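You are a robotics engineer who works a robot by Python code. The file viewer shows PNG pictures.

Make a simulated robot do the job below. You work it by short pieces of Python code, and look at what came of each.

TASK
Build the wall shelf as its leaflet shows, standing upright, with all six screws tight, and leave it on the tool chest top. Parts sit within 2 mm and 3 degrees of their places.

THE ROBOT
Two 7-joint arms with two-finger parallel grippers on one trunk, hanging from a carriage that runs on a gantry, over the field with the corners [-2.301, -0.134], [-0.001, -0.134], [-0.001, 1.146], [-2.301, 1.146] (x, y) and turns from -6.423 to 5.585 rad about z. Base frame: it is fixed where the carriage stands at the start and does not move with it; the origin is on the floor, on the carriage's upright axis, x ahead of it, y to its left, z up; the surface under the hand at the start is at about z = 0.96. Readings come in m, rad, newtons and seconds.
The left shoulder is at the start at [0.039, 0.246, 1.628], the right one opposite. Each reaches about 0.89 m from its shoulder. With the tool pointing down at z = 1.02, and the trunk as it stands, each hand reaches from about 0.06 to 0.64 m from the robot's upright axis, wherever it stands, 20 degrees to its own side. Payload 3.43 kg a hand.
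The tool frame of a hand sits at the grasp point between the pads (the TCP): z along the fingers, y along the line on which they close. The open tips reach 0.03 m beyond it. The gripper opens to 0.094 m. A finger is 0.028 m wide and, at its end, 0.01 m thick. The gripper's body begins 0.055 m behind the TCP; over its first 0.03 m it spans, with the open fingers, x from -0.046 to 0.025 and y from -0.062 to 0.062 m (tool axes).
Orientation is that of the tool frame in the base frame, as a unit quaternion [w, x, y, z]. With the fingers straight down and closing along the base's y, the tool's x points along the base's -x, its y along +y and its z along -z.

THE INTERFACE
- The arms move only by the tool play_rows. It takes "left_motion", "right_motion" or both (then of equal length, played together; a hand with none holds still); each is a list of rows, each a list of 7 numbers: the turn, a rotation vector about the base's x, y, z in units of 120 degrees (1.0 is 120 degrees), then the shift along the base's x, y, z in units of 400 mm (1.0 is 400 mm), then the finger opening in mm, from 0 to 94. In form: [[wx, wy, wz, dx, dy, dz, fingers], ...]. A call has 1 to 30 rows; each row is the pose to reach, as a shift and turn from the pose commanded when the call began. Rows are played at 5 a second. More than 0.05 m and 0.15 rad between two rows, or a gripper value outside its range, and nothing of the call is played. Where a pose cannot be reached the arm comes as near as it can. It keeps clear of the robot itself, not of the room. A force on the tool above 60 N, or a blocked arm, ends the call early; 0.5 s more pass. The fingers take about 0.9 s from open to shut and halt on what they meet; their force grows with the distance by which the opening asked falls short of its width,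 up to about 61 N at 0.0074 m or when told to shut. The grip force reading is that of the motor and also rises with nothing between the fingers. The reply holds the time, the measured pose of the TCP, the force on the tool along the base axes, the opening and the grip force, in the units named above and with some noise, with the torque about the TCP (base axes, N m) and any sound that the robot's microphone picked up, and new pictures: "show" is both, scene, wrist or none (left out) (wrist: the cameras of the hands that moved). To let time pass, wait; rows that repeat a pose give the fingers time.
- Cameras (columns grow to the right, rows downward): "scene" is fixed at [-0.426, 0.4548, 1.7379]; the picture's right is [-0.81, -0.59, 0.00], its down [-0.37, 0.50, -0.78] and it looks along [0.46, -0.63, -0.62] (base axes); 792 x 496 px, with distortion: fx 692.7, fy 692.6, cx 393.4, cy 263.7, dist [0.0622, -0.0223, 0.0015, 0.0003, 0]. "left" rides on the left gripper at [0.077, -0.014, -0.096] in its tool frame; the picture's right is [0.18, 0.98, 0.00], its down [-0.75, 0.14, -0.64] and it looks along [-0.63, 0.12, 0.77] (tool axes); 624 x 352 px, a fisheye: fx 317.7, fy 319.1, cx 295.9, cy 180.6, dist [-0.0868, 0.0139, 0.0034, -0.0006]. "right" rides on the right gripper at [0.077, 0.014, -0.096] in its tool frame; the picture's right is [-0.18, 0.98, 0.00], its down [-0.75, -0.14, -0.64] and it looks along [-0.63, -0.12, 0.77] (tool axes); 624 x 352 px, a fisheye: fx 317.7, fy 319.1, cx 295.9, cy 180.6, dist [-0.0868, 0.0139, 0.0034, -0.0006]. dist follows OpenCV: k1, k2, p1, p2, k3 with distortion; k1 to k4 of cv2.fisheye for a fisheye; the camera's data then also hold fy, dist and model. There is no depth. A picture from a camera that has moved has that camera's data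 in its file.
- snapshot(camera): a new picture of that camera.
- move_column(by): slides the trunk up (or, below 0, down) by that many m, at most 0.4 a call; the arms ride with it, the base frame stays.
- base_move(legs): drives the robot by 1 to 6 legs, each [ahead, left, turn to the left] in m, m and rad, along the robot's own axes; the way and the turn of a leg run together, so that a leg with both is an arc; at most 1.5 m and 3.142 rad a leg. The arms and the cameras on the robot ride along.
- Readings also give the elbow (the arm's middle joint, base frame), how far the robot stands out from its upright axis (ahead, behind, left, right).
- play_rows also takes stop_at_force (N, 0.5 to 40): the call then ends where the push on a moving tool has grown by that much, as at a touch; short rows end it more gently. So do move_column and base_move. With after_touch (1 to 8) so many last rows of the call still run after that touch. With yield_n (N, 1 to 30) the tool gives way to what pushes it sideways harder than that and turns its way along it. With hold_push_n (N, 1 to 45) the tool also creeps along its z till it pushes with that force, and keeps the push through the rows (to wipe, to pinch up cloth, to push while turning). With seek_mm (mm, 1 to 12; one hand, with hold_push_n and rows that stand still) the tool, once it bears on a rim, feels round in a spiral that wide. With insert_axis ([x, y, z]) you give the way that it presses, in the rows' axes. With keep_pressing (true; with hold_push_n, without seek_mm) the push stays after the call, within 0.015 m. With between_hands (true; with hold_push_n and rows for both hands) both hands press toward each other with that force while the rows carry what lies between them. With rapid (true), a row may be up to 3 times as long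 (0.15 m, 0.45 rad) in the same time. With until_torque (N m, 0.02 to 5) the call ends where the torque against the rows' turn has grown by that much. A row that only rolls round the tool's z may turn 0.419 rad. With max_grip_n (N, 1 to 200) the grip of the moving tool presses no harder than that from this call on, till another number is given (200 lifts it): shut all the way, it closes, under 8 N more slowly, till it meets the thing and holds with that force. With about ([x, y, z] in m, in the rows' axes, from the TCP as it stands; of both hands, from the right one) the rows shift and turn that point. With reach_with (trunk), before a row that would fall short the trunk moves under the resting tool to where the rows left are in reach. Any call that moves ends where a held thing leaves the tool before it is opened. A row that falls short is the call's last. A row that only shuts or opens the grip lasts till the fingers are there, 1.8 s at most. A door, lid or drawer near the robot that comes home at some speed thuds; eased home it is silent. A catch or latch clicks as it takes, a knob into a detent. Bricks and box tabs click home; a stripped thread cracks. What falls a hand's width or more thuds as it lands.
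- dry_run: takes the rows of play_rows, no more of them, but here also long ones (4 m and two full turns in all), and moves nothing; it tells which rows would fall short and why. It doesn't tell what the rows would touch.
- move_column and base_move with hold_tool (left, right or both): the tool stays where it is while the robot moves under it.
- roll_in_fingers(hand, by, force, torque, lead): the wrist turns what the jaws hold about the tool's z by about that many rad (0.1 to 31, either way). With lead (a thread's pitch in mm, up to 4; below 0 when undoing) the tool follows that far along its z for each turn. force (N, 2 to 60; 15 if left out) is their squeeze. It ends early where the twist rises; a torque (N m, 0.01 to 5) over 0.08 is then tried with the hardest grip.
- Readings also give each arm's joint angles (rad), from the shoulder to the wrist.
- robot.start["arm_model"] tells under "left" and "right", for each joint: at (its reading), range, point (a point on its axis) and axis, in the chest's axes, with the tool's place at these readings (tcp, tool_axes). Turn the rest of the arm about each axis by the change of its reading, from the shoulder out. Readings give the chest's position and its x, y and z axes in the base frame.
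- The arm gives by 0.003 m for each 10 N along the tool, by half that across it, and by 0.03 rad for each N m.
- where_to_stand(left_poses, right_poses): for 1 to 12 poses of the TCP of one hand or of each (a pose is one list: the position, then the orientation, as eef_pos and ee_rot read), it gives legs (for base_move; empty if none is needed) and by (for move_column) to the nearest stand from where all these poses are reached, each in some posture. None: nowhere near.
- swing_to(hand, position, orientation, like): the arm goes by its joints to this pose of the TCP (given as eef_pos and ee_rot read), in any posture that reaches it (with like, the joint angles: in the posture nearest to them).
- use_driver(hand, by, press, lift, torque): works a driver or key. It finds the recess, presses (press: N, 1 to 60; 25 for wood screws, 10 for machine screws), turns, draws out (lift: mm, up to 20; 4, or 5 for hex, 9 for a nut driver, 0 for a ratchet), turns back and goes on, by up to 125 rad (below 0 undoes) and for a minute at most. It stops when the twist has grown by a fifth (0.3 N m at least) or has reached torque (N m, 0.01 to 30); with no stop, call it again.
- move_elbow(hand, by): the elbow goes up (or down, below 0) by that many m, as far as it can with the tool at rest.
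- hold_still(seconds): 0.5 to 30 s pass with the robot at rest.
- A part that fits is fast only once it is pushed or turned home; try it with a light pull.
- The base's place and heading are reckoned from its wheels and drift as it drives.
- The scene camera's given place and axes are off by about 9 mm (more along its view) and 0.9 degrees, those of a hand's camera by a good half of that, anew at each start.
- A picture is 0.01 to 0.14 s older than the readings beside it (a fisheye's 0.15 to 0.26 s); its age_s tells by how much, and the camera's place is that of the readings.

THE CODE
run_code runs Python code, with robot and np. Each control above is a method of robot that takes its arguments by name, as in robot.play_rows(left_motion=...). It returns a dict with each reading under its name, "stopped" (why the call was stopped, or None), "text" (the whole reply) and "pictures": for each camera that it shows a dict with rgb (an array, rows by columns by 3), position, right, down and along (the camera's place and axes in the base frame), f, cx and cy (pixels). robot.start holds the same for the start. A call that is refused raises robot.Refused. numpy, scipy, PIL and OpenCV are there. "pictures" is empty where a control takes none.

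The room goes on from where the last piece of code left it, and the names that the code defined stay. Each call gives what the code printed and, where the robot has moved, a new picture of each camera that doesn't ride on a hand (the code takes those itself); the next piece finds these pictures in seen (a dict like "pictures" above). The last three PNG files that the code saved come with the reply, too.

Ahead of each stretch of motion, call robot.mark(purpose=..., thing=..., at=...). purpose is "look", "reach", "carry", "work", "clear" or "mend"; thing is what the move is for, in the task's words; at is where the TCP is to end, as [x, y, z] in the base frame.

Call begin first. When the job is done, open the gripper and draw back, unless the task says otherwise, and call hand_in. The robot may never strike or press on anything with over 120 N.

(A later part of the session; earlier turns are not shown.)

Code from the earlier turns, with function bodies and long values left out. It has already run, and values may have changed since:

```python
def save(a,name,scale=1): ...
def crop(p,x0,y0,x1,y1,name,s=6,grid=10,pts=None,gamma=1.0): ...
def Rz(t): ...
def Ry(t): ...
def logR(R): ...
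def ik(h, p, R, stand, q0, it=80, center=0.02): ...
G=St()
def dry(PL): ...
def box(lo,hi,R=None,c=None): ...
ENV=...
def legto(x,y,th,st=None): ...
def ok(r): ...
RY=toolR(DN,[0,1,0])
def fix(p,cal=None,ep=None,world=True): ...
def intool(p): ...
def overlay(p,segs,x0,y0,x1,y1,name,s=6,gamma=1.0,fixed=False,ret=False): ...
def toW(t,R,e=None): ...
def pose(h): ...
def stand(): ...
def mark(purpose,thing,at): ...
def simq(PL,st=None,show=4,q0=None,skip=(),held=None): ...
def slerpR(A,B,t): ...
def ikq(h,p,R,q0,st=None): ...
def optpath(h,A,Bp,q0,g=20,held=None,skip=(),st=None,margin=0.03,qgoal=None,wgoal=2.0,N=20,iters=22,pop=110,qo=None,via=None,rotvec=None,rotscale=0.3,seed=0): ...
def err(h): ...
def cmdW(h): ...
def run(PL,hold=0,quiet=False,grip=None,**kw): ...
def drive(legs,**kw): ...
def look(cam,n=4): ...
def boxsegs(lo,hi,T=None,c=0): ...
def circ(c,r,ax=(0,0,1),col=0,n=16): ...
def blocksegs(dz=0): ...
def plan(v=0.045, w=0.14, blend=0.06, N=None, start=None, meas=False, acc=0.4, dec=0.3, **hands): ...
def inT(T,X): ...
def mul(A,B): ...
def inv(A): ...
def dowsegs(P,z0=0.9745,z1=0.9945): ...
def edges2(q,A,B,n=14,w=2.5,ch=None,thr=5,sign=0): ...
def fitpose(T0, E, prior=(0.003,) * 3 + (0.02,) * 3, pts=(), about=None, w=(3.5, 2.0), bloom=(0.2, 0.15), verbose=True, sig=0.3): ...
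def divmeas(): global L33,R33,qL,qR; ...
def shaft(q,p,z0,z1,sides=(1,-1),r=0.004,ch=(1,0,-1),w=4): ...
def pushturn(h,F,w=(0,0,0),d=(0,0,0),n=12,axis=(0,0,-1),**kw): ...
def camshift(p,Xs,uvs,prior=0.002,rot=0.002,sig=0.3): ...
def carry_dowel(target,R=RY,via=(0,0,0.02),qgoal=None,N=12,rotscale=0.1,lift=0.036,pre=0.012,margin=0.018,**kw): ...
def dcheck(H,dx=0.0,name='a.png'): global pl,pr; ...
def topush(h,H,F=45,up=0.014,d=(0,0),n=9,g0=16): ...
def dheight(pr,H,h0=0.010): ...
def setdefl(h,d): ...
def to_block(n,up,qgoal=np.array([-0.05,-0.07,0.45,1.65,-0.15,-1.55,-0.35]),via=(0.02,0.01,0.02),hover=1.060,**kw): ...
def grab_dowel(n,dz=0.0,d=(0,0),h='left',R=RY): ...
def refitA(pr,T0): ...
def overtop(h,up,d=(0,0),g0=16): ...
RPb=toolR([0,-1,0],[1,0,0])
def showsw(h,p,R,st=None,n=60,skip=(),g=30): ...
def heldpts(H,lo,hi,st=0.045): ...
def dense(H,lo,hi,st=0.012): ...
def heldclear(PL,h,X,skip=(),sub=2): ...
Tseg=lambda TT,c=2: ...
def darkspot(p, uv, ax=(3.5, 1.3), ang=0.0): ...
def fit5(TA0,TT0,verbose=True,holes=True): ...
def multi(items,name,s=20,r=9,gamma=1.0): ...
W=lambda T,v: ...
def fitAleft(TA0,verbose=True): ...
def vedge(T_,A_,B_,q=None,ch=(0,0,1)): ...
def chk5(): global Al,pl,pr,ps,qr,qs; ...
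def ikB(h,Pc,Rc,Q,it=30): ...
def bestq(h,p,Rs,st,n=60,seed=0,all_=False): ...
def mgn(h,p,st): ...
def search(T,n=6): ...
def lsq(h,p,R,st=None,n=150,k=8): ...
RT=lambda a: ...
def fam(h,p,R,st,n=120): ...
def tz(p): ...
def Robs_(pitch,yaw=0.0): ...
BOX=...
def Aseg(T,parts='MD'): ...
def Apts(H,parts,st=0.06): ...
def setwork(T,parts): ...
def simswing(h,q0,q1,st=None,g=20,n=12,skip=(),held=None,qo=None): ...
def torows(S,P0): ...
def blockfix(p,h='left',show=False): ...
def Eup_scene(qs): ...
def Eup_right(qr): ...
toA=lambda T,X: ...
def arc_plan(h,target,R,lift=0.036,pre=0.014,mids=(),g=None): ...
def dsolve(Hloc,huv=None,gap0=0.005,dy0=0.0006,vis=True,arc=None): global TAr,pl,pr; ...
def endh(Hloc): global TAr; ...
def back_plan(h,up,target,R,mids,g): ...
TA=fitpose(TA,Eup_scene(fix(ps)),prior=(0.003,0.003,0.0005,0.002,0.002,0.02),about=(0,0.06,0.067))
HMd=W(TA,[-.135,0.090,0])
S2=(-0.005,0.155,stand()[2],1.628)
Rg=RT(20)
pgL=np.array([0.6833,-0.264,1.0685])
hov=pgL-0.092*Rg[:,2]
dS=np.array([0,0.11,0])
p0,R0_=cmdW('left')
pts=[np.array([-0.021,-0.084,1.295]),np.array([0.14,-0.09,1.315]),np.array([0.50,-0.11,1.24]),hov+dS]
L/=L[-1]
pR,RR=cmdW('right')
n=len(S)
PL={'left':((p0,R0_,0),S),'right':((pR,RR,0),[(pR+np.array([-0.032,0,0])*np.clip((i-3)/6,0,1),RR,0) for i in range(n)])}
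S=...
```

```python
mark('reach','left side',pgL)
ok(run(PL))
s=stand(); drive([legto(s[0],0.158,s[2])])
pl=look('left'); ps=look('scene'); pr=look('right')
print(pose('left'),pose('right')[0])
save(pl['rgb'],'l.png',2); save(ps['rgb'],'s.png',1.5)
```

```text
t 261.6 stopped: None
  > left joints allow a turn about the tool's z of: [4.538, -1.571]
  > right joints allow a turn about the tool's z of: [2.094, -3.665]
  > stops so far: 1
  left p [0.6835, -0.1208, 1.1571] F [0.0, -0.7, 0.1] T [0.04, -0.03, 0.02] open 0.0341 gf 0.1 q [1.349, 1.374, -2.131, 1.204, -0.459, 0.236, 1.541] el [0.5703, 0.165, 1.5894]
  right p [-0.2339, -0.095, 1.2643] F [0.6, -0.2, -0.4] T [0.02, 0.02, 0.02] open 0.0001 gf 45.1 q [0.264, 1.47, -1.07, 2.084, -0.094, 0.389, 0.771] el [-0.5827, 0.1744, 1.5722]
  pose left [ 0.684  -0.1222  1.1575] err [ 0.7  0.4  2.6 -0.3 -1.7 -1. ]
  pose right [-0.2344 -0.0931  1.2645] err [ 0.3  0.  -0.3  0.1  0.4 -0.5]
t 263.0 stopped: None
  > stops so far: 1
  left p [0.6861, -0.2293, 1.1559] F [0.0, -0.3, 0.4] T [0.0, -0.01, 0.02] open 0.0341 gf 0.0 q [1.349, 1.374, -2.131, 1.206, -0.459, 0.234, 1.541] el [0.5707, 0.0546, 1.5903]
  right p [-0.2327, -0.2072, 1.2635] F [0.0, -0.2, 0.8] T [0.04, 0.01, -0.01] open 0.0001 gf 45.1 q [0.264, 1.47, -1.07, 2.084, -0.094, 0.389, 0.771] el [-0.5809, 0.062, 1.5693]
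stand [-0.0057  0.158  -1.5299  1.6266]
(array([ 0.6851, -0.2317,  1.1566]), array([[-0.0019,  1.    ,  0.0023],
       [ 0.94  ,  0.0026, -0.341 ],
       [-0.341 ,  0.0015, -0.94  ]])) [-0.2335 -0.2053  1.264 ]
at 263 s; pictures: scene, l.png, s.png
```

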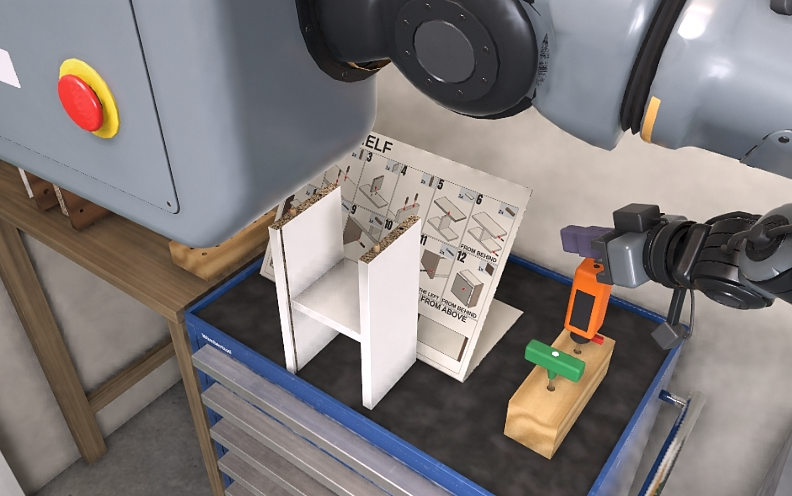

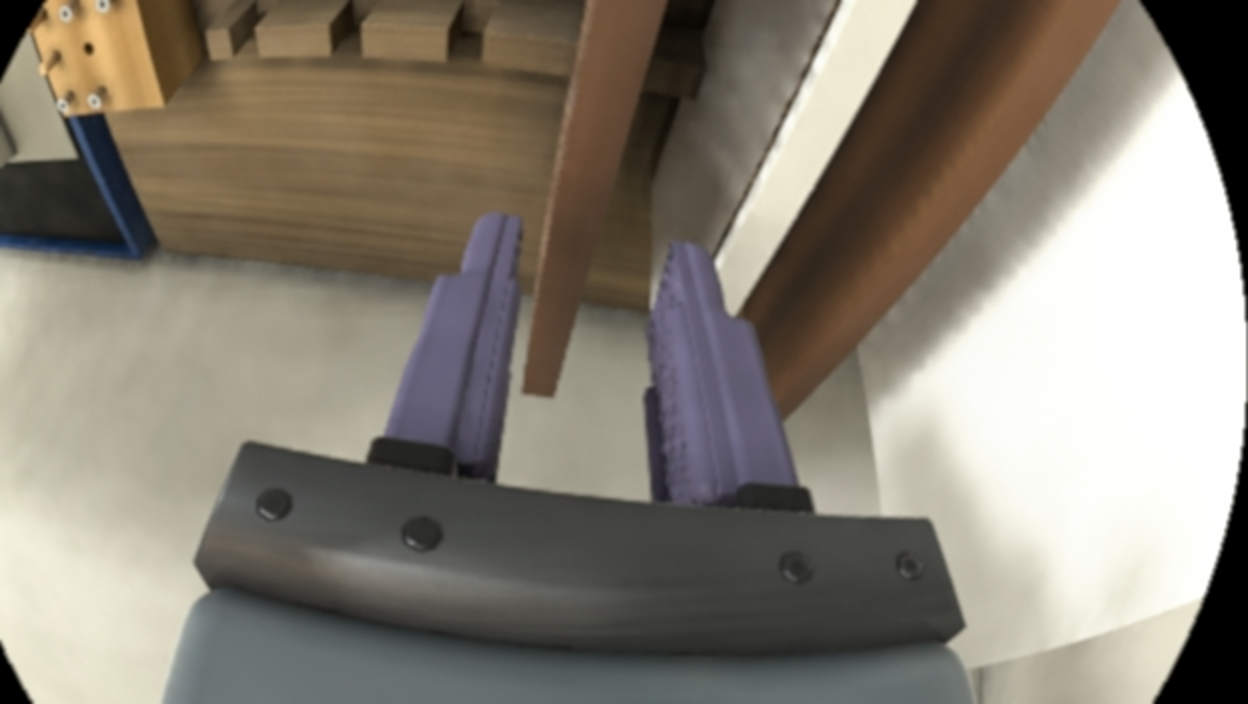

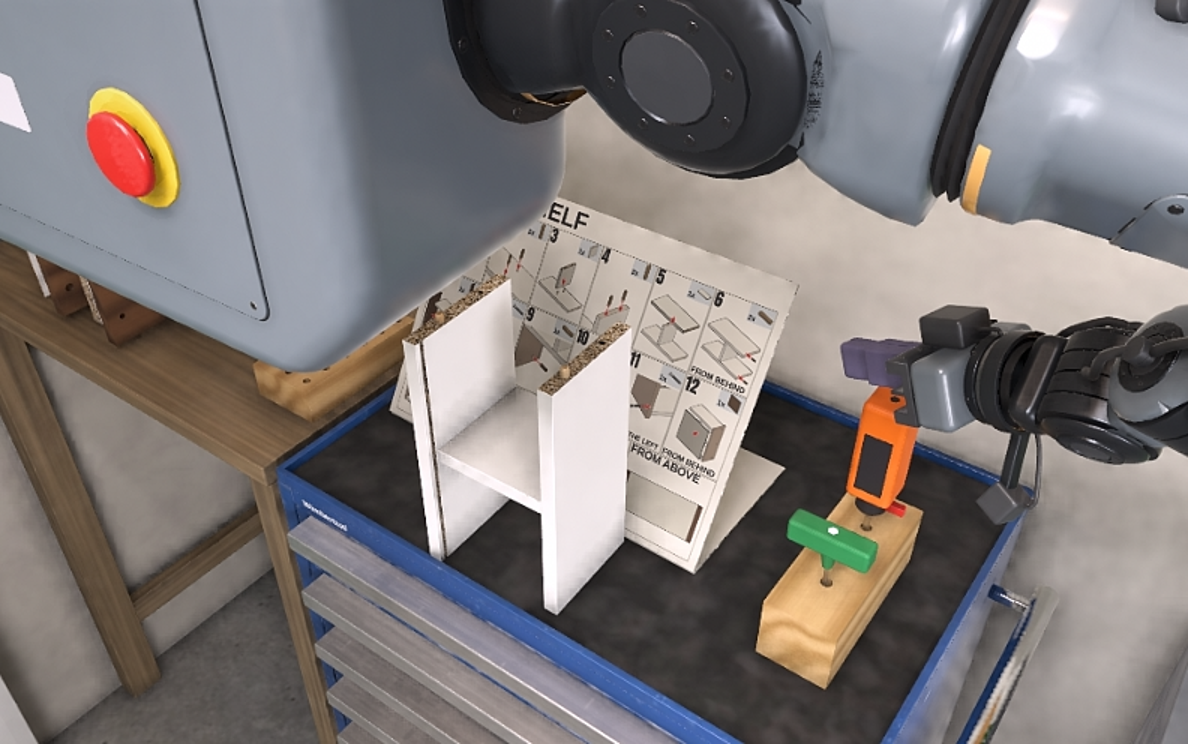

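```python
pl7=pl; pr7=pr; ps7=ps
segs=boxsegs([0.6757,-0.373,0.9655],[0.6907,-0.072,1.0955])+boxsegs([0.731,-0.357,0.9655],[0.746,-0.087,1.0955],c=1)+boxsegs([0.786,-0.373,0.9655],[0.801,-0.072,1.0955],c=2)+blocksegs() if False else boxsegs([0.6757,-0.373,0.9655],[0.6907,-0.072,1.0955])+boxsegs([0.731,-0.357,0.9655],[0.746,-0.087,1.0955],c=1)+boxsegs([0.786,-0.373,0.9655],[0.801,-0.072,1.0955],c=2)
overlay(pl,segs,220,0,520,230,'l.png',s=4)
save(pr['rgb'],'r.png',2)
q=fix(pl); print(q['position'],q['along'])
```

```text
[ 0.6712 -0.1192  1.2237] [ 0.1159 -0.8557 -0.5044]
at 263 s; pictures: l.png, r.png
```

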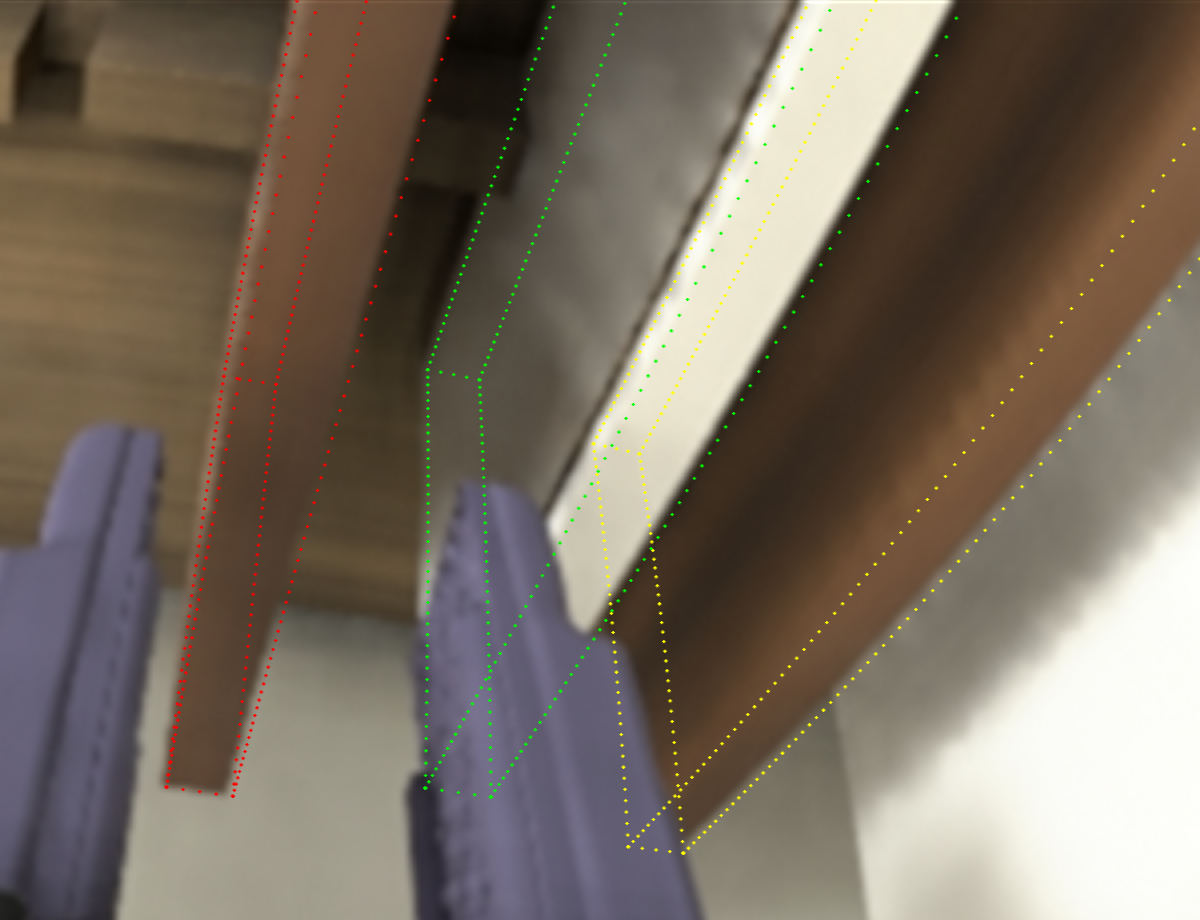

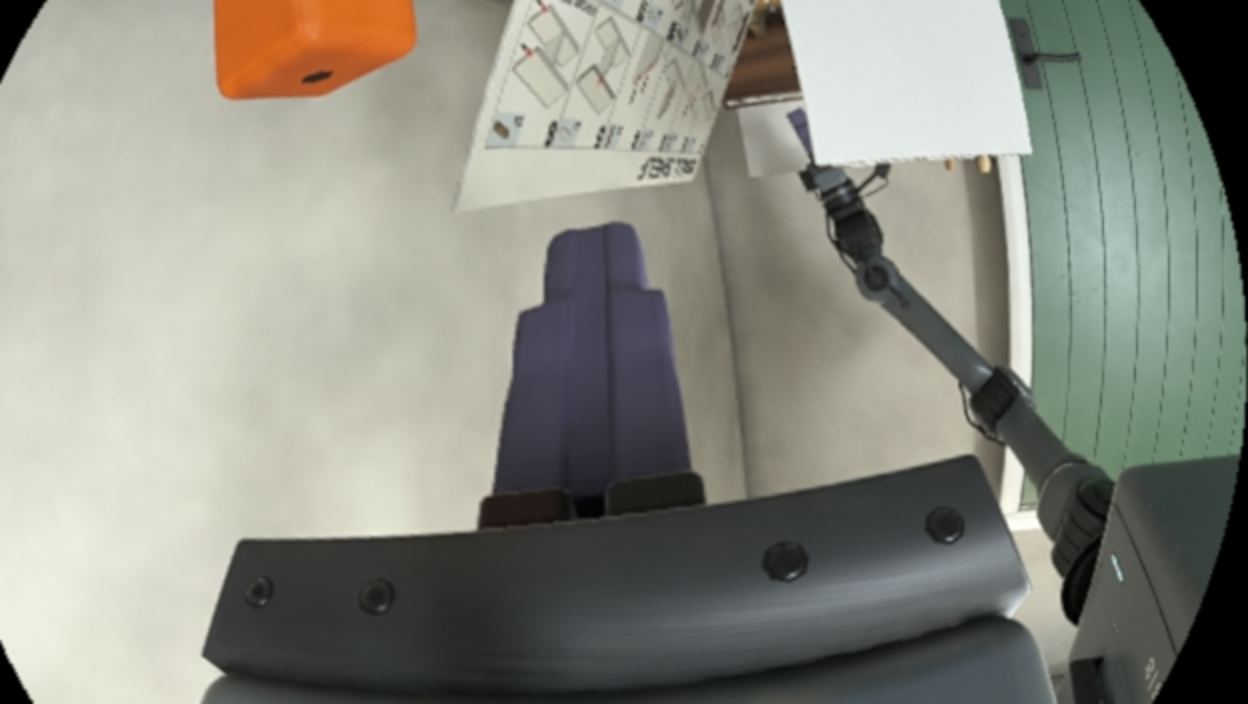

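```python
q=fix(pl)
T0=(np.array([0.6832,-0.2225,1.0955]),np.eye(3))
E=[(q,[-.0075,-.14,0],[-.0075,.03,0]),(q,[.0075,-.14,0],[.0075,.03,0]),(q,[-.005,-.1505,0],[.005,-.1505,0],{'n':6})]
Tb=fitpose(T0,E,prior=(.003,.003,.001,.001,.003,.02))
print(Tb[0],logR(Tb[1]))
for y in (-0.1505,-0.0415,0.15): print(Tb[0]+Tb[1]@[0,y,0])
print(pose('left')[0],cmdW('left')[0])
```

```text
fit d(mm,mrad) [-0.97  0.84  0.5   0.02 -0.06 -3.09] sd [0.17 1.81 0.92 1.   3.   2.04] bloom 0.16 [(14, -0.19, 0.35), (11, 0.07, 0.08), (6, -0.01, 0.08)]
[ 0.6822 -0.2217  1.096 ] [ 0.     -0.0001 -0.0031]
[ 0.6818 -0.3722  1.096 ]
[ 0.6821 -0.2632  1.096 ]
[ 0.6827 -0.0717  1.096 ]
[ 0.6851 -0.2317  1.1566] [ 0.684  -0.2328  1.1537]
at 263 s; pictures: none, as the robot has not moved
```

```python
e=err('left')[:3]/1000
pg=np.array([0.6821,-0.2632,1.0675])-e
mark('reach','left side',pg)
p0=cmdW('left')[0]
PL=plan(v=0.035,blend=0.02,left=[(pg-Rg[:,2]*0.06,Rg,34),(pg,Rg,34)])
ok(run(PL,grip={'left':0}))
pl=look('left'); 
overlay(pl,boxsegs([-.0075,-.1505,-.13],[.0075,.15,0],Tb),150,0,520,300,'l.png',s=3)
```

```text
t 265.1 stopped: None
  > left joints allow a turn about the tool's z of: [4.887, -6.109]
  > stops so far: 1
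  left p [0.6837, -0.26, 1.069] F [0.2, 0.3, -0.2] T [-0.02, 0.0, -0.02] open 0.0194 gf 60.7 q [1.028, 1.07, -2.08, 0.808, -0.23, 0.375, 1.691] el [0.5332, -0.0107, 1.5176]
  pose left [ 0.6827 -0.2633  1.0683] err [ 1.7  0.9  3.7  0.9 -0.6  1. ]
at 265 s; pictures: scene, l.png
```

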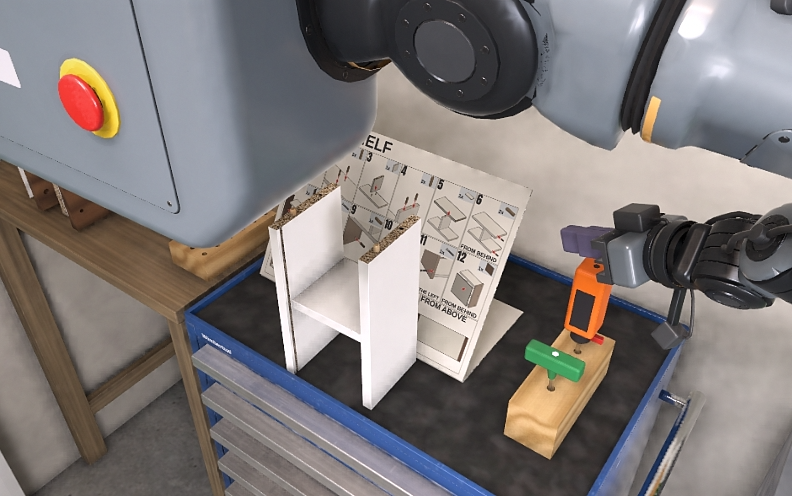

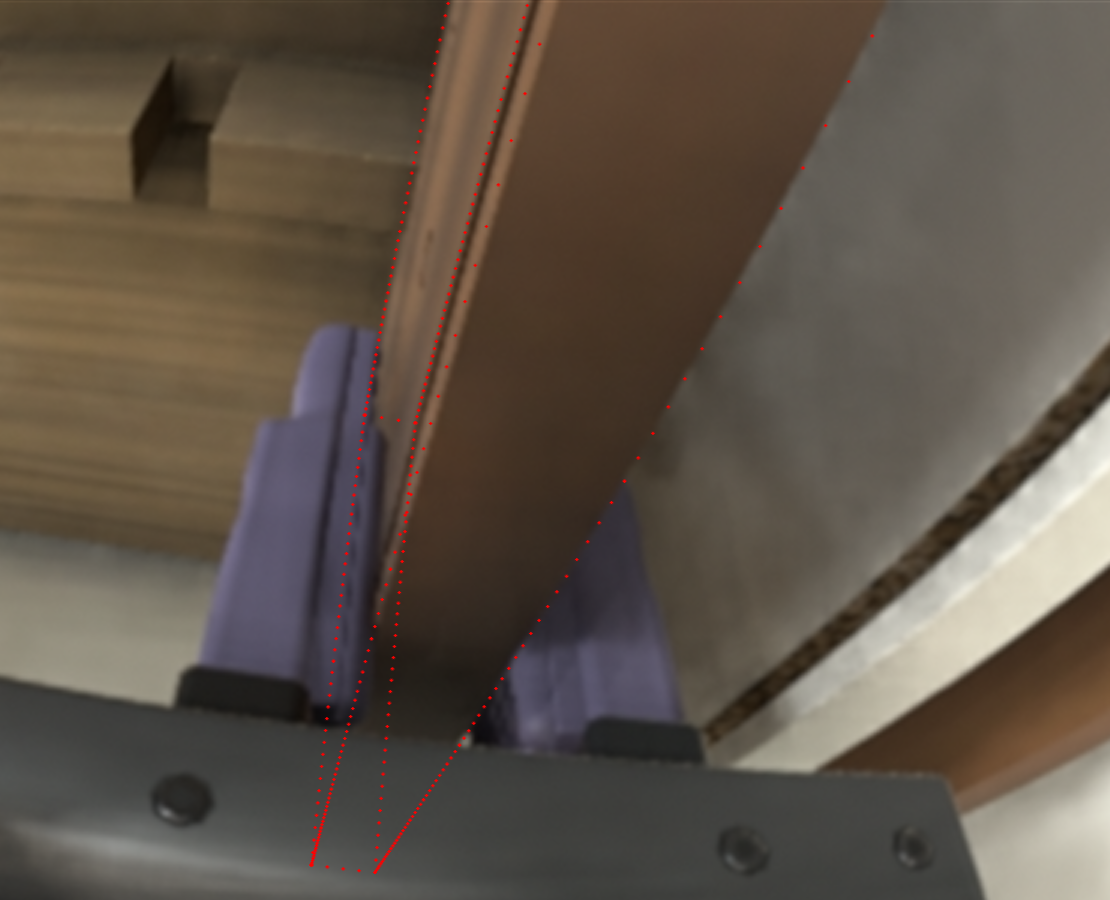

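```python
r=robot.snapshot(camera='left')
print([k for k in r.keys()])
print({k:r[k] for k in r if 'open' in k or 'grip' in k})
print(r['text'][:1500])
save(look('left')['rgb'],'l.png',2)
```

```text
['stopped', 'text', 'taken', 'pictures']
{}
taken
at 265 s; pictures: l.png
```

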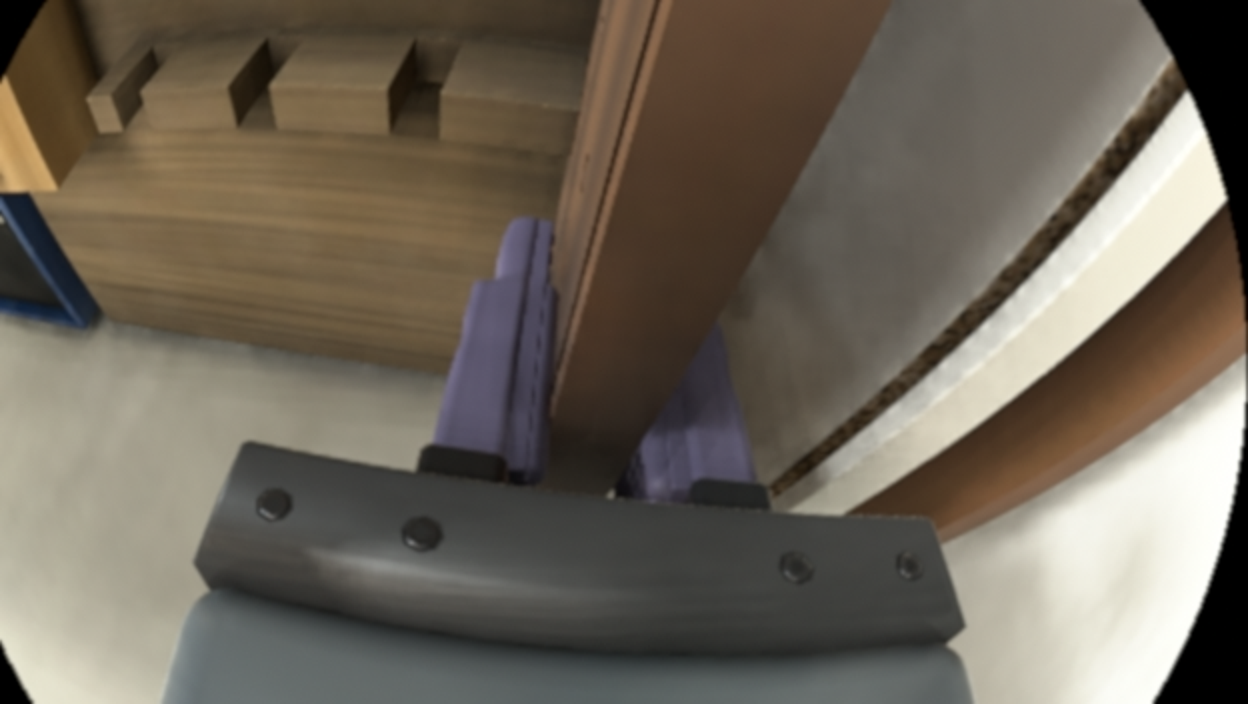

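```python
last={}
for i,r in enumerate(G.log):
    for h in('left','right'):
        o=r.get(h+'_opening'); f=r.get(h+'_grasp_force')
        if o is not None and f is not None and f>30 and o>0.002:
            if last.get(h)!=round(o,3): print(i,r.get('time',r.get('t')),h,o,f)
            last[h]=round(o,3)
        elif o is not None: last[h]=None
q=intool(pl)
sg=boxsegs([-.014,-.0197,-.05],[.014,-.0097,.03])+boxsegs([-.014,.0097,-.05],[.014,.0197,.03],c=1)
overlay(q,sg,200,90,400,260,'l.png',s=6,fixed=True,gamma=0.7)
```

```text
6 None left 0.0142 61.2
11 None left 0.0061 60.8
25 None left 0.0059 61.2
35 None left 0.0189 60.7
50 None left 0.0188 60.6
58 None left 0.0056 61.0
68 None left 0.0063 61.2
76 None left 0.019 60.7
85 None left 0.0193 60.8
92 None left 0.0058 61.0
101 None left 0.0058 61.1
110 None left 0.0194 60.7
at 265 s; pictures: l.png
```

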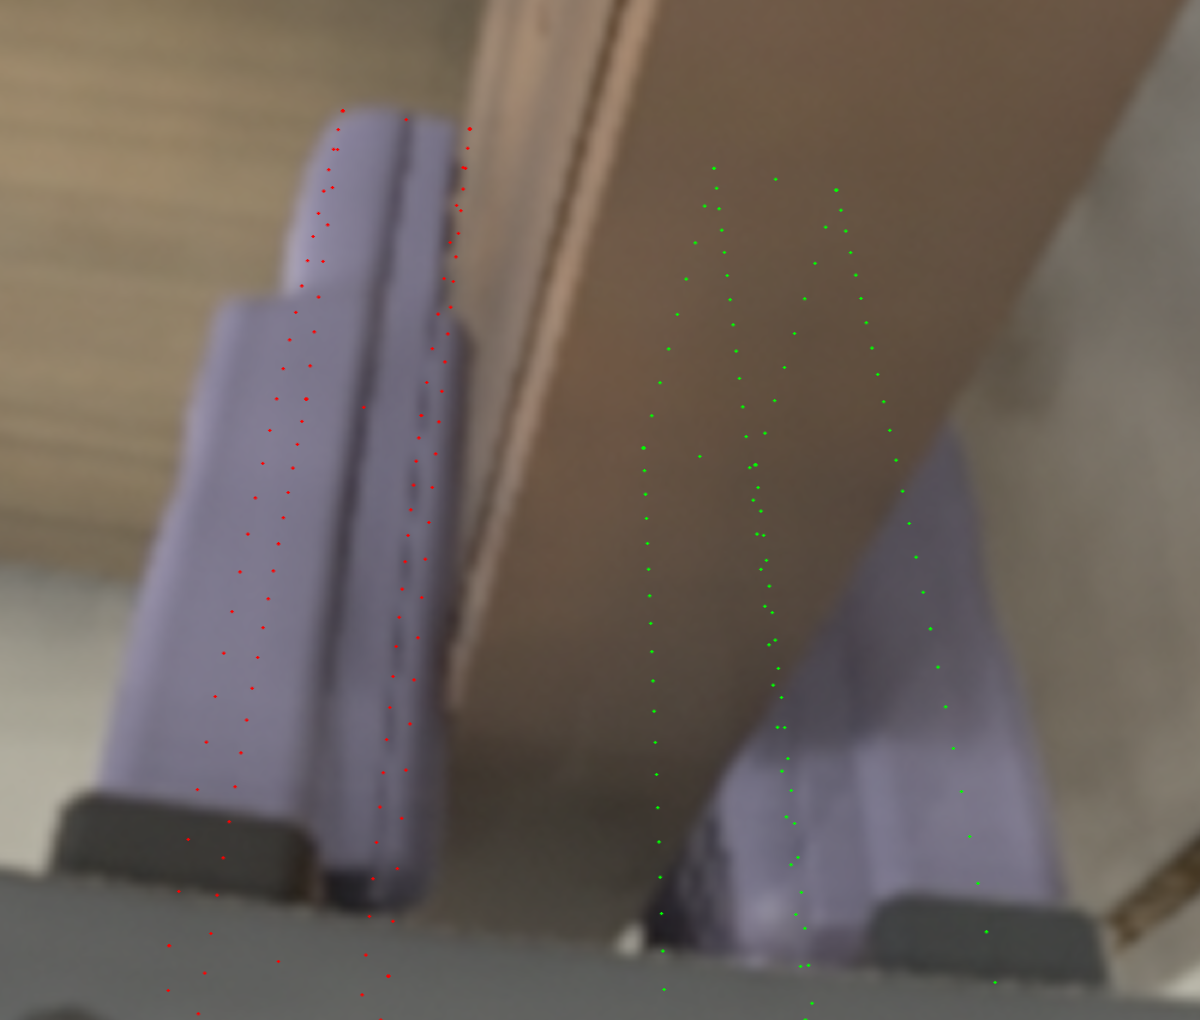

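```python
BOX['L']=([-.150,0,-.1465],[-.135,.130,.154])
RLr=np.array([[-1,0,0],[0,0,1],[0,1,0]],float)
TLr=(np.array([0.6746,-0.2257,1.096])-RLr@[-.135,.130,0],RLr)
t=pl['tool']; Tt=toW(*t) 
HL=mul(inv(Tt),TLr)
q=intool(pl)
EL=lambda q:[(q,[-.135,.130,-.05],[-.135,.130,.03]),(q,[-.150,.130,-.07],[-.150,.130,.02]),(q,[-.135,0.0,-.03],[-.135,0.0,.06],{'w':2})]
HL1=fitpose(HL,EL(q)[:2],prior=(.001,.001,.001,.004,.004,.004),about=(-.1425,.1,-.038))
print(HL[0],HL1[0]); 
sg=boxsegs(*BOX['L'],HL1)+circ(W(HL1,[-.135,.09,0]),.004,HL1[1][:,0],1)+circ(W(HL1,[-.135,.035,0]),.0025,HL1[1][:,0],1)+[(W(HL1,[-.135,.1247,-.1]),W(HL1,[-.135,.1247,.1]),2),(W(HL1,[-.135,.12,-.1]),W(HL1,[-.135,.12,.1]),2)]
overlay(q,sg,265,0,345,140,'l.png',s=8,fixed=True,gamma=0.8)
crop(q,265,0,345,140,'l2.png',s=8,gamma=0.8)
ps=look('scene')
TA=fitpose(TA,Eup_scene(fix(ps)),prior=(.003,.003,.0005,.002,.002,.02),about=(0,.06,.067)); print(TA[0],logR(TA[1]@Ry(-np.pi/2)))
overlay(ps,Aseg(TA,'MDT'),250,170,440,420,'s.png',s=4)
```

```text
fit d(mm,mrad) [-0.22 -0.62 -1.05  0.43  0.78  3.8 ] sd [1.06 0.21 0.51 4.   4.02 3.5 ] bloom 0.14 [(9, -0.03, 0.47), (7, 0.04, 0.58)]
[ 0.0703 -0.1431  0.0833] [ 0.0707 -0.1435  0.0821]
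fit d(mm,mrad) [-0.73  1.08 -0.28 -0.59 -0.31 -6.71] sd [0.62 0.76 0.67 1.87 1.44 3.71] bloom -0.15 [(14, 0.03, 0.12), (14, 0.0, 0.08), (14, 0.04, 0.11), (14, 0.11, 0.29), (14, -0.23, 0.11), (14, 0.0, 0.08), (14, -0.1, 0.09)]
[-0.0186 -0.1732  1.0943] [-0.0009 -0.0029  0.0157]
at 265 s; pictures: l.png, l2.png, s.png
```

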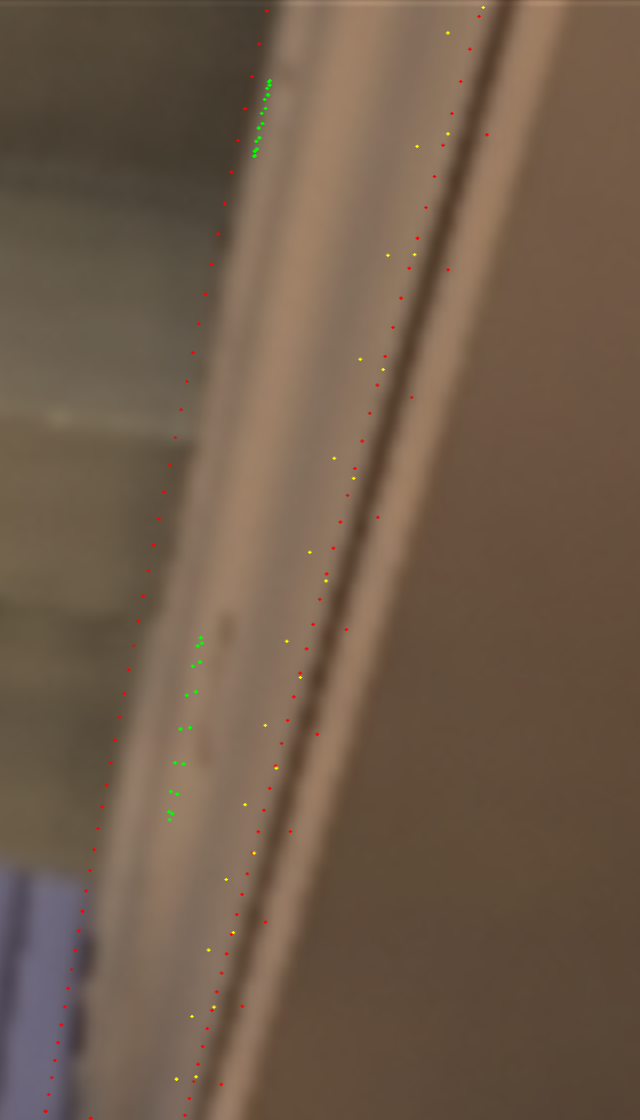

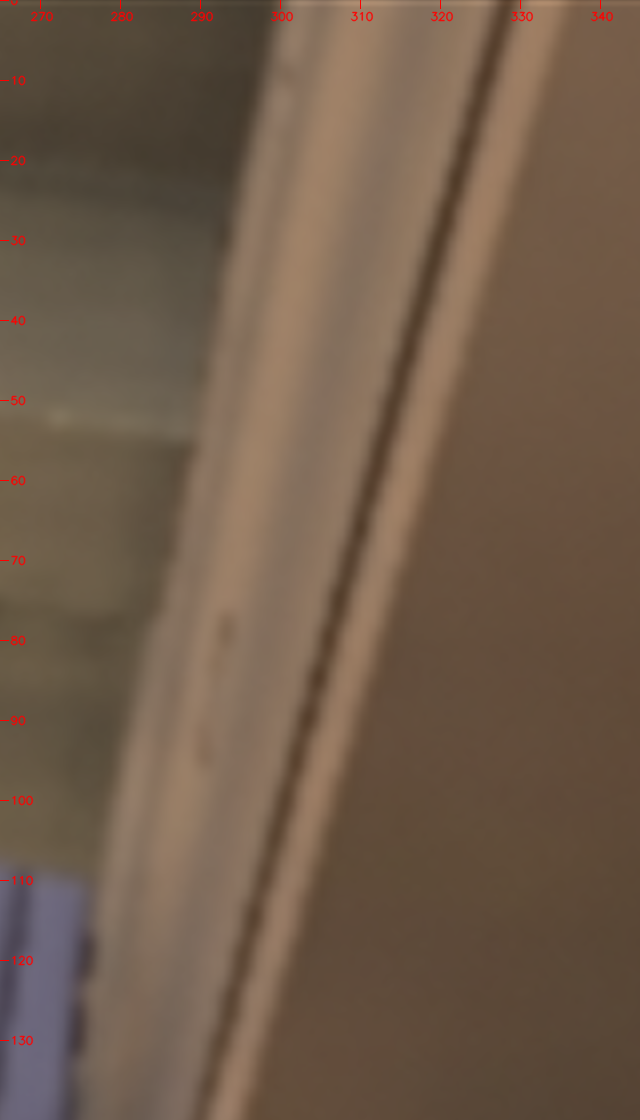

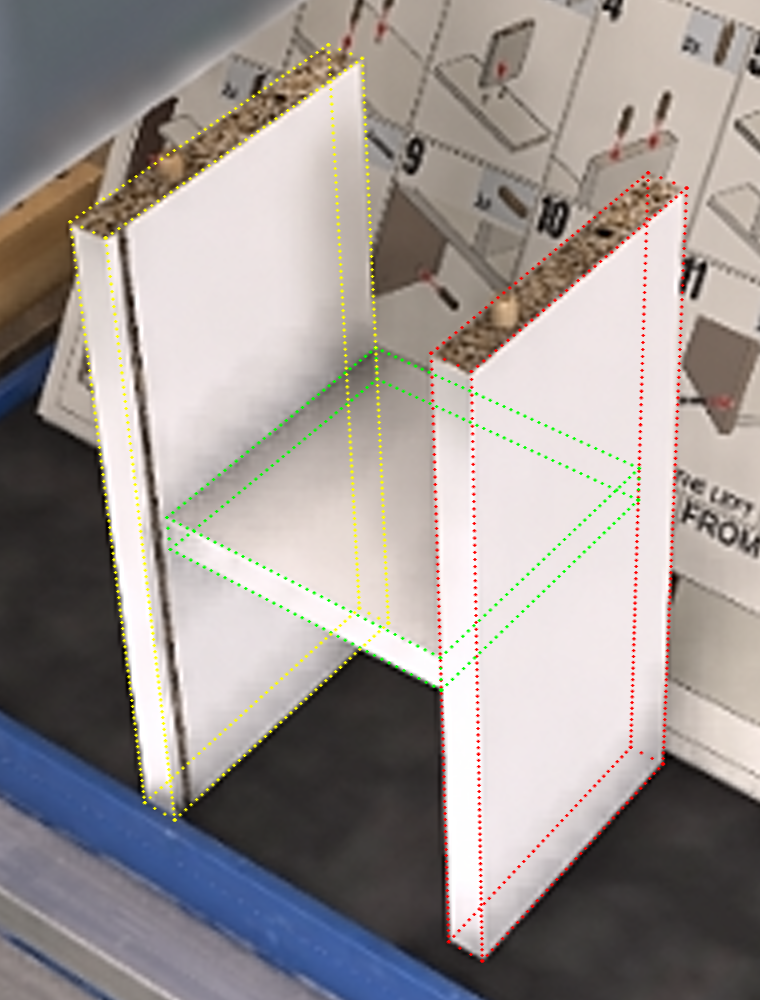

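```python
H0=(HL[0]+[0,0.0007,0],HL[1])
def EL(q): return [(q,[-.135,.130,-.04],[-.135,.130,.03],{'sign':1,'w':2.5}),(q,[-.150,.130,-.07],[-.150,.130,.02]),(q,[-.135,0.0,-.005],[-.135,0.0,.03],{'w':2.5})]
for sgn in(1,-1):
    m=edges2(q,W(H0,[-.135,.130,-.04]),W(H0,[-.135,.130,.03]),w=3,sign=sgn); print(sgn,[tuple(k[1].round(1)) for k in m][:5])
HL1=fitpose(H0,EL(q),prior=(.0015,.001,.0015,.004,.004,.004),about=(-.1425,.1,-.038),pts=[(q,[-.135,.09,0],(291.7,86.3),0.7)])
print(HL[0],HL1[0]); 
sg=boxsegs(*BOX['L'],HL1)+circ(W(HL1,[-.135,.09,0]),.004,HL1[1][:,0],1)+circ(W(HL1,[-.135,.035,0]),.0025,HL1[1][:,0],1)+[(W(HL1,[-.135,.1247,-.1]),W(HL1,[-.135,.1247,.1]),2),(W(HL1,[-.135,.12,-.1]),W(HL1,[-.135,.12,.1]),2)]
overlay(q,sg,265,0,455,140,'l.png',s=7,fixed=True,gamma=0.8)
```

```text
1 [(np.float64(268.1), np.float64(241.3)), (np.float64(270.9), np.float64(237.2))]
-1 [(np.float64(274.3), np.float64(220.2)), (np.float64(277.4), np.float64(205.8)), (np.float64(279.2), np.float64(197.4)), (np.float64(281.6), np.float64(188.1)), (np.float64(284.4), np.float64(177.7))]
fit d(mm,mrad) [ 1.04 -0.23  0.59  0.34  0.6   1.44] sd [0.43 0.28 0.74 3.88 3.89 3.44] bloom 0.19 [None, (7, -0.03, 0.72), None, [0.01, -0.05]]
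[ 0.0703 -0.1431  0.0833] [ 0.0716 -0.1426  0.0838]
at 265 s; pictures: l.png
```

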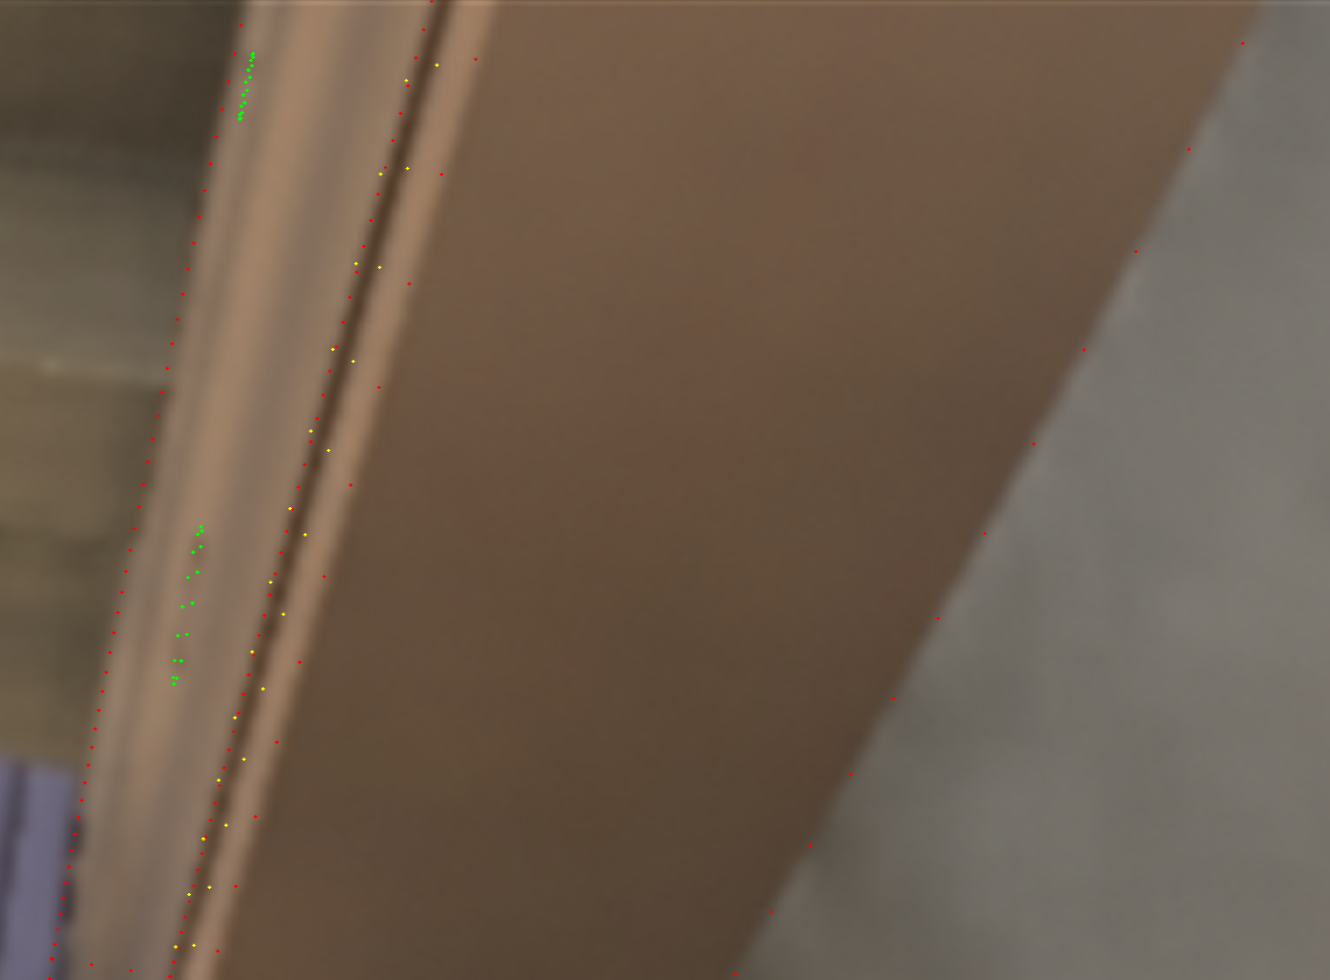

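```python
HL=HL1; G.held['left']=heldpts(HL,*BOX['L'],0.05)
ENV['rack']=box([0.729,-0.373,0.9],[0.803,-0.07,1.098])
setwork(TA,'MDT')
for k,z in(('w_d1',.134),('w_d2',0)): ENV[k]=box([-.145,.085,z-.005],[-.125,.095,z+.005],TA[1],TA[0])
def Ltarget(gap): return mul((TA[0]+[0,0,gap],TA[1]),inv(HL))
tp=Ltarget(0.015); print(tp[0],logR(tp[1]@(Rz(np.radians(-20))@RPb).T))
s=stand(); S1=(s[0],0.270,s[2],s[3])
p0,R0=cmdW('left'); A=(p0+[0,0.270-s[1],0.07],R0)
qa=ikq('left',p0+[0,0,0.07],R0,s,G.r['left_joint angles']) if False else ik('left',p0+[0,0,0.07],R0,s,np.array(G.r['left_joint angles']),30,0.0)[0]
print(qa)
up=(tp[0]+[0,0.005,0.025],tp[1])
best=None
for seed in range(2):
    Wp=optpath('left',A,up,qa,g=20,held=G.held['left'],st=S1,margin=0.03,via=[0,0.03,0.06],seed=seed)
    if seed==0: Wp0=Wp
```

```text
[-0.059  -0.0705  1.2518] [-0.0014 -0.0005  0.0161]
[ 1.2692  1.2406 -2.123   1.0615 -0.4011  0.2875  1.6029]
opt cost 9.67 min clear 0.024 q end [ 0.21  0.29 -1.68  1.86  1.29 -0.17 -1.5 ]
opt cost 9.59 min clear 0.028 q end [ 0.22  0.29 -1.68  1.86  1.3  -0.17 -1.5 ]
at 265 s; pictures: none, as the robot has not moved
```

```python
def wp(Wl,g=0,blend=0.03): return [(p,R,g,blend) for p,R in Wl]
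PLc=plan(start={'left':(A[0],A[1],0.0)},left=wp(Wp)+[(tp[0],tp[1],0,0.02,0.015)])
qs=simq(PLc,st=S1,q0={'left':qa},show=2)
Xd=heldpts(HL,*BOX['L'],0.015)
heldclear(PLc,'left',Xd)
```

```text
left
  1 [ 0.681 -0.133  1.143] e0.000 mg0.45 [ 1.24  1.35 -2.12  1.16 -0.25  0.31  1.53] el[0.57 0.16 1.58] rack 0.036 oth0.38 cg0.180 | held comb 0.040
  3 [ 0.676 -0.096  1.164] e0.000 mg0.43 [ 1.14  1.5  -2.13  1.27  0.11  0.41  1.44] el[0.58 0.21 1.59] rack 0.052 oth0.38 cg0.180 | held rack 0.042
  5 [ 0.662 -0.059  1.196] e0.000 mg0.37 [ 1.05  1.59 -2.19  1.33  0.48  0.52  1.36] el[0.58 0.25 1.6 ] back 0.089 oth0.38 cg0.180 | held rack 0.051
  7 [ 0.632 -0.027  1.237] e0.000 mg0.35 [ 1.03  1.7  -2.21  1.44  0.67  0.63  1.18] el[0.58 0.28 1.62] back 0.123 oth0.38 cg0.182 | held rack 0.070
  9 [ 0.589 -0.004  1.281] e0.000 mg0.44 [ 0.97  1.82 -2.13  1.61  0.67  0.74  0.9 ] el[0.57 0.31 1.65] back 0.177 oth0.38 cg0.186 | held rack 0.069
  11 [0.532 0.009 1.319] e0.000 mg0.57 [ 0.85  1.92 -2.    1.8   0.63  0.81  0.6 ] el[0.57 0.33 1.68] back 0.216 oth0.38 cg0.191 | held rack 0.093
  13 [0.46  0.013 1.347] e0.000 mg0.52 [ 0.74  1.97 -1.87  2.    0.56  0.83  0.29] el[0.56 0.33 1.7 ] back 0.252 oth0.38 cg0.196 | held rack 0.179
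  15 [0.374 0.007 1.36 ] e0.000 mg0.34 [ 0.66  1.94 -1.77  2.18  0.49  0.76 -0.02] el[0.57 0.31 1.7 ] w_T 0.251 oth0.38 cg0.198 | held w_T 0.166
  17 [ 0.288 -0.006  1.355] e0.000 mg0.22 [ 0.63  1.79 -1.75  2.29  0.45  0.6  -0.29] el[0.58 0.28 1.66] w_T 0.175 oth0.38 cg0.197 | held w_d1 0.118
  19 [ 0.203 -0.023  1.34 ] e0.000 mg0.18 [ 0.62  1.54 -1.78  2.33  0.52  0.38 -0.53] el[0.58 0.24 1.59] w_T 0.106 oth0.38 cg0.193 | held w_d1 0.078
  21 [ 0.119 -0.039  1.319] e0.000 mg0.22 [ 0.55  1.21 -1.81  2.3   0.71  0.15 -0.8 ] el[0.55 0.18 1.5 ] w_T 0.060 oth0.32 cg0.187 | held w_T 0.059
  23 [ 0.036 -0.053  1.297] e0.000 mg0.34 [ 0.41  0.8  -1.78  2.17  0.98 -0.07 -1.12] el[0.47 0.15 1.39] w_T 0.027 oth0.23 cg0.182 | held w_d1 0.048
  25 [-0.028 -0.062  1.283] e0.000 mg0.27 [ 0.28  0.46 -1.72  1.99  1.2  -0.16 -1.39] el[0.37 0.16 1.32] w_d2 0.022 oth0.16 cg0.181 | held w_T 0.039
  27 [-0.056 -0.066  1.273] e0.000 mg0.18 [ 0.22  0.31 -1.68  1.86  1.28 -0.17 -1.48] el[0.32 0.17 1.3 ] w_M 0.020 oth0.13 cg0.179 | held w_M 0.034
  29 [-0.059 -0.07   1.252] e0.000 mg0.19 [ 0.21  0.28 -1.67  1.77  1.28 -0.15 -1.42] el[0.31 0.18 1.3 ] w_M 0.008 oth0.13 cg0.179 | held w_M 0.013
0:comb 28 1:comb 34 2:rack 38 3:rack 39 4:rack 42 5:rack 47 6:rack 55 7:rack 63 8:rack 70 9:rack 69 10:rack 67 11:rack 79 12:rack 111 13:rack 154 14:w_T 197 15:w_T 166 16:w_T 141 17:w_d1 118 18:w_d1 95 19:w_d1 79 20:w_T 69 21:w_T 58 22:w_T 49 23:w_T 46 24:w_d1 41 25:w_T 38 26:w_T 37 27:w_d1 31 28:w_d1 20 29:w_T 13
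at 265 s; pictures: none, as the robot has not moved
```

```python
mark('carry','left side',tp[0])
p0,R0=cmdW('left')
ok(run(plan(v=0.035,left=[(p0+[0,0,0.072],R0,0)])))
s=stand(); drive([legto(s[0],0.270,s[2])])
ps=look('scene'); pl=look('left')
print(pose('left')[0],cmdW('left')[0],pose('right')[0])
Tt=toW(*pl['tool']); TLw=mul(Tt,HL)
overlay(ps,boxsegs(*BOX['L'],TLw),0,40,200,260,'s.png',s=5)
PLc=plan(left=wp(Wp)+[(tp[0],tp[1],0,0.02,0.015)]); r=dry(PLc)
```

```text
t 266.4 stopped: None
  > left joints allow a turn about the tool's z of: [4.712, -1.571]
  > stops so far: 1
  left p [0.6831, -0.2589, 1.1387] F [-0.8, 0.3, -4.2] T [-0.16, 0.01, 0.01] open 0.0194 gf 61.1 q [1.283, 1.255, -2.126, 1.079, -0.407, 0.279, 1.599] el [0.5612, 0.0253, 1.5732]
  pose left [ 0.6819 -0.2616  1.1392] err [ 0.9  2.6  2.6 -3.6 -1.7  2.9]
t 267.8 stopped: None
  > stops so far: 1
  left p [0.6813, -0.1413, 1.1396] F [0.0, 0.0, -4.3] T [-0.15, 0.01, -0.02] open 0.0194 gf 61.5 q [1.283, 1.257, -2.126, 1.08, -0.407, 0.278, 1.599] el [0.5628, 0.1398, 1.5745]
  right p [-0.233, -0.0929, 1.2637] F [0.0, -0.3, 0.0] T [-0.02, 0.01, 0.03] open 0.0001 gf 45.3 q [0.264, 1.468, -1.07, 2.08, -0.094, 0.391, 0.77] el [-0.5822, 0.1739, 1.5709]
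stand [-0.0063  0.2743 -1.5265  1.6281]
[ 0.6822 -0.1436  1.1398] [ 0.682  -0.1451  1.1371] [-0.2331 -0.0908  1.2642]
30 rows; dry: every row is in reach
at 268 s; pictures: scene, s.png
```

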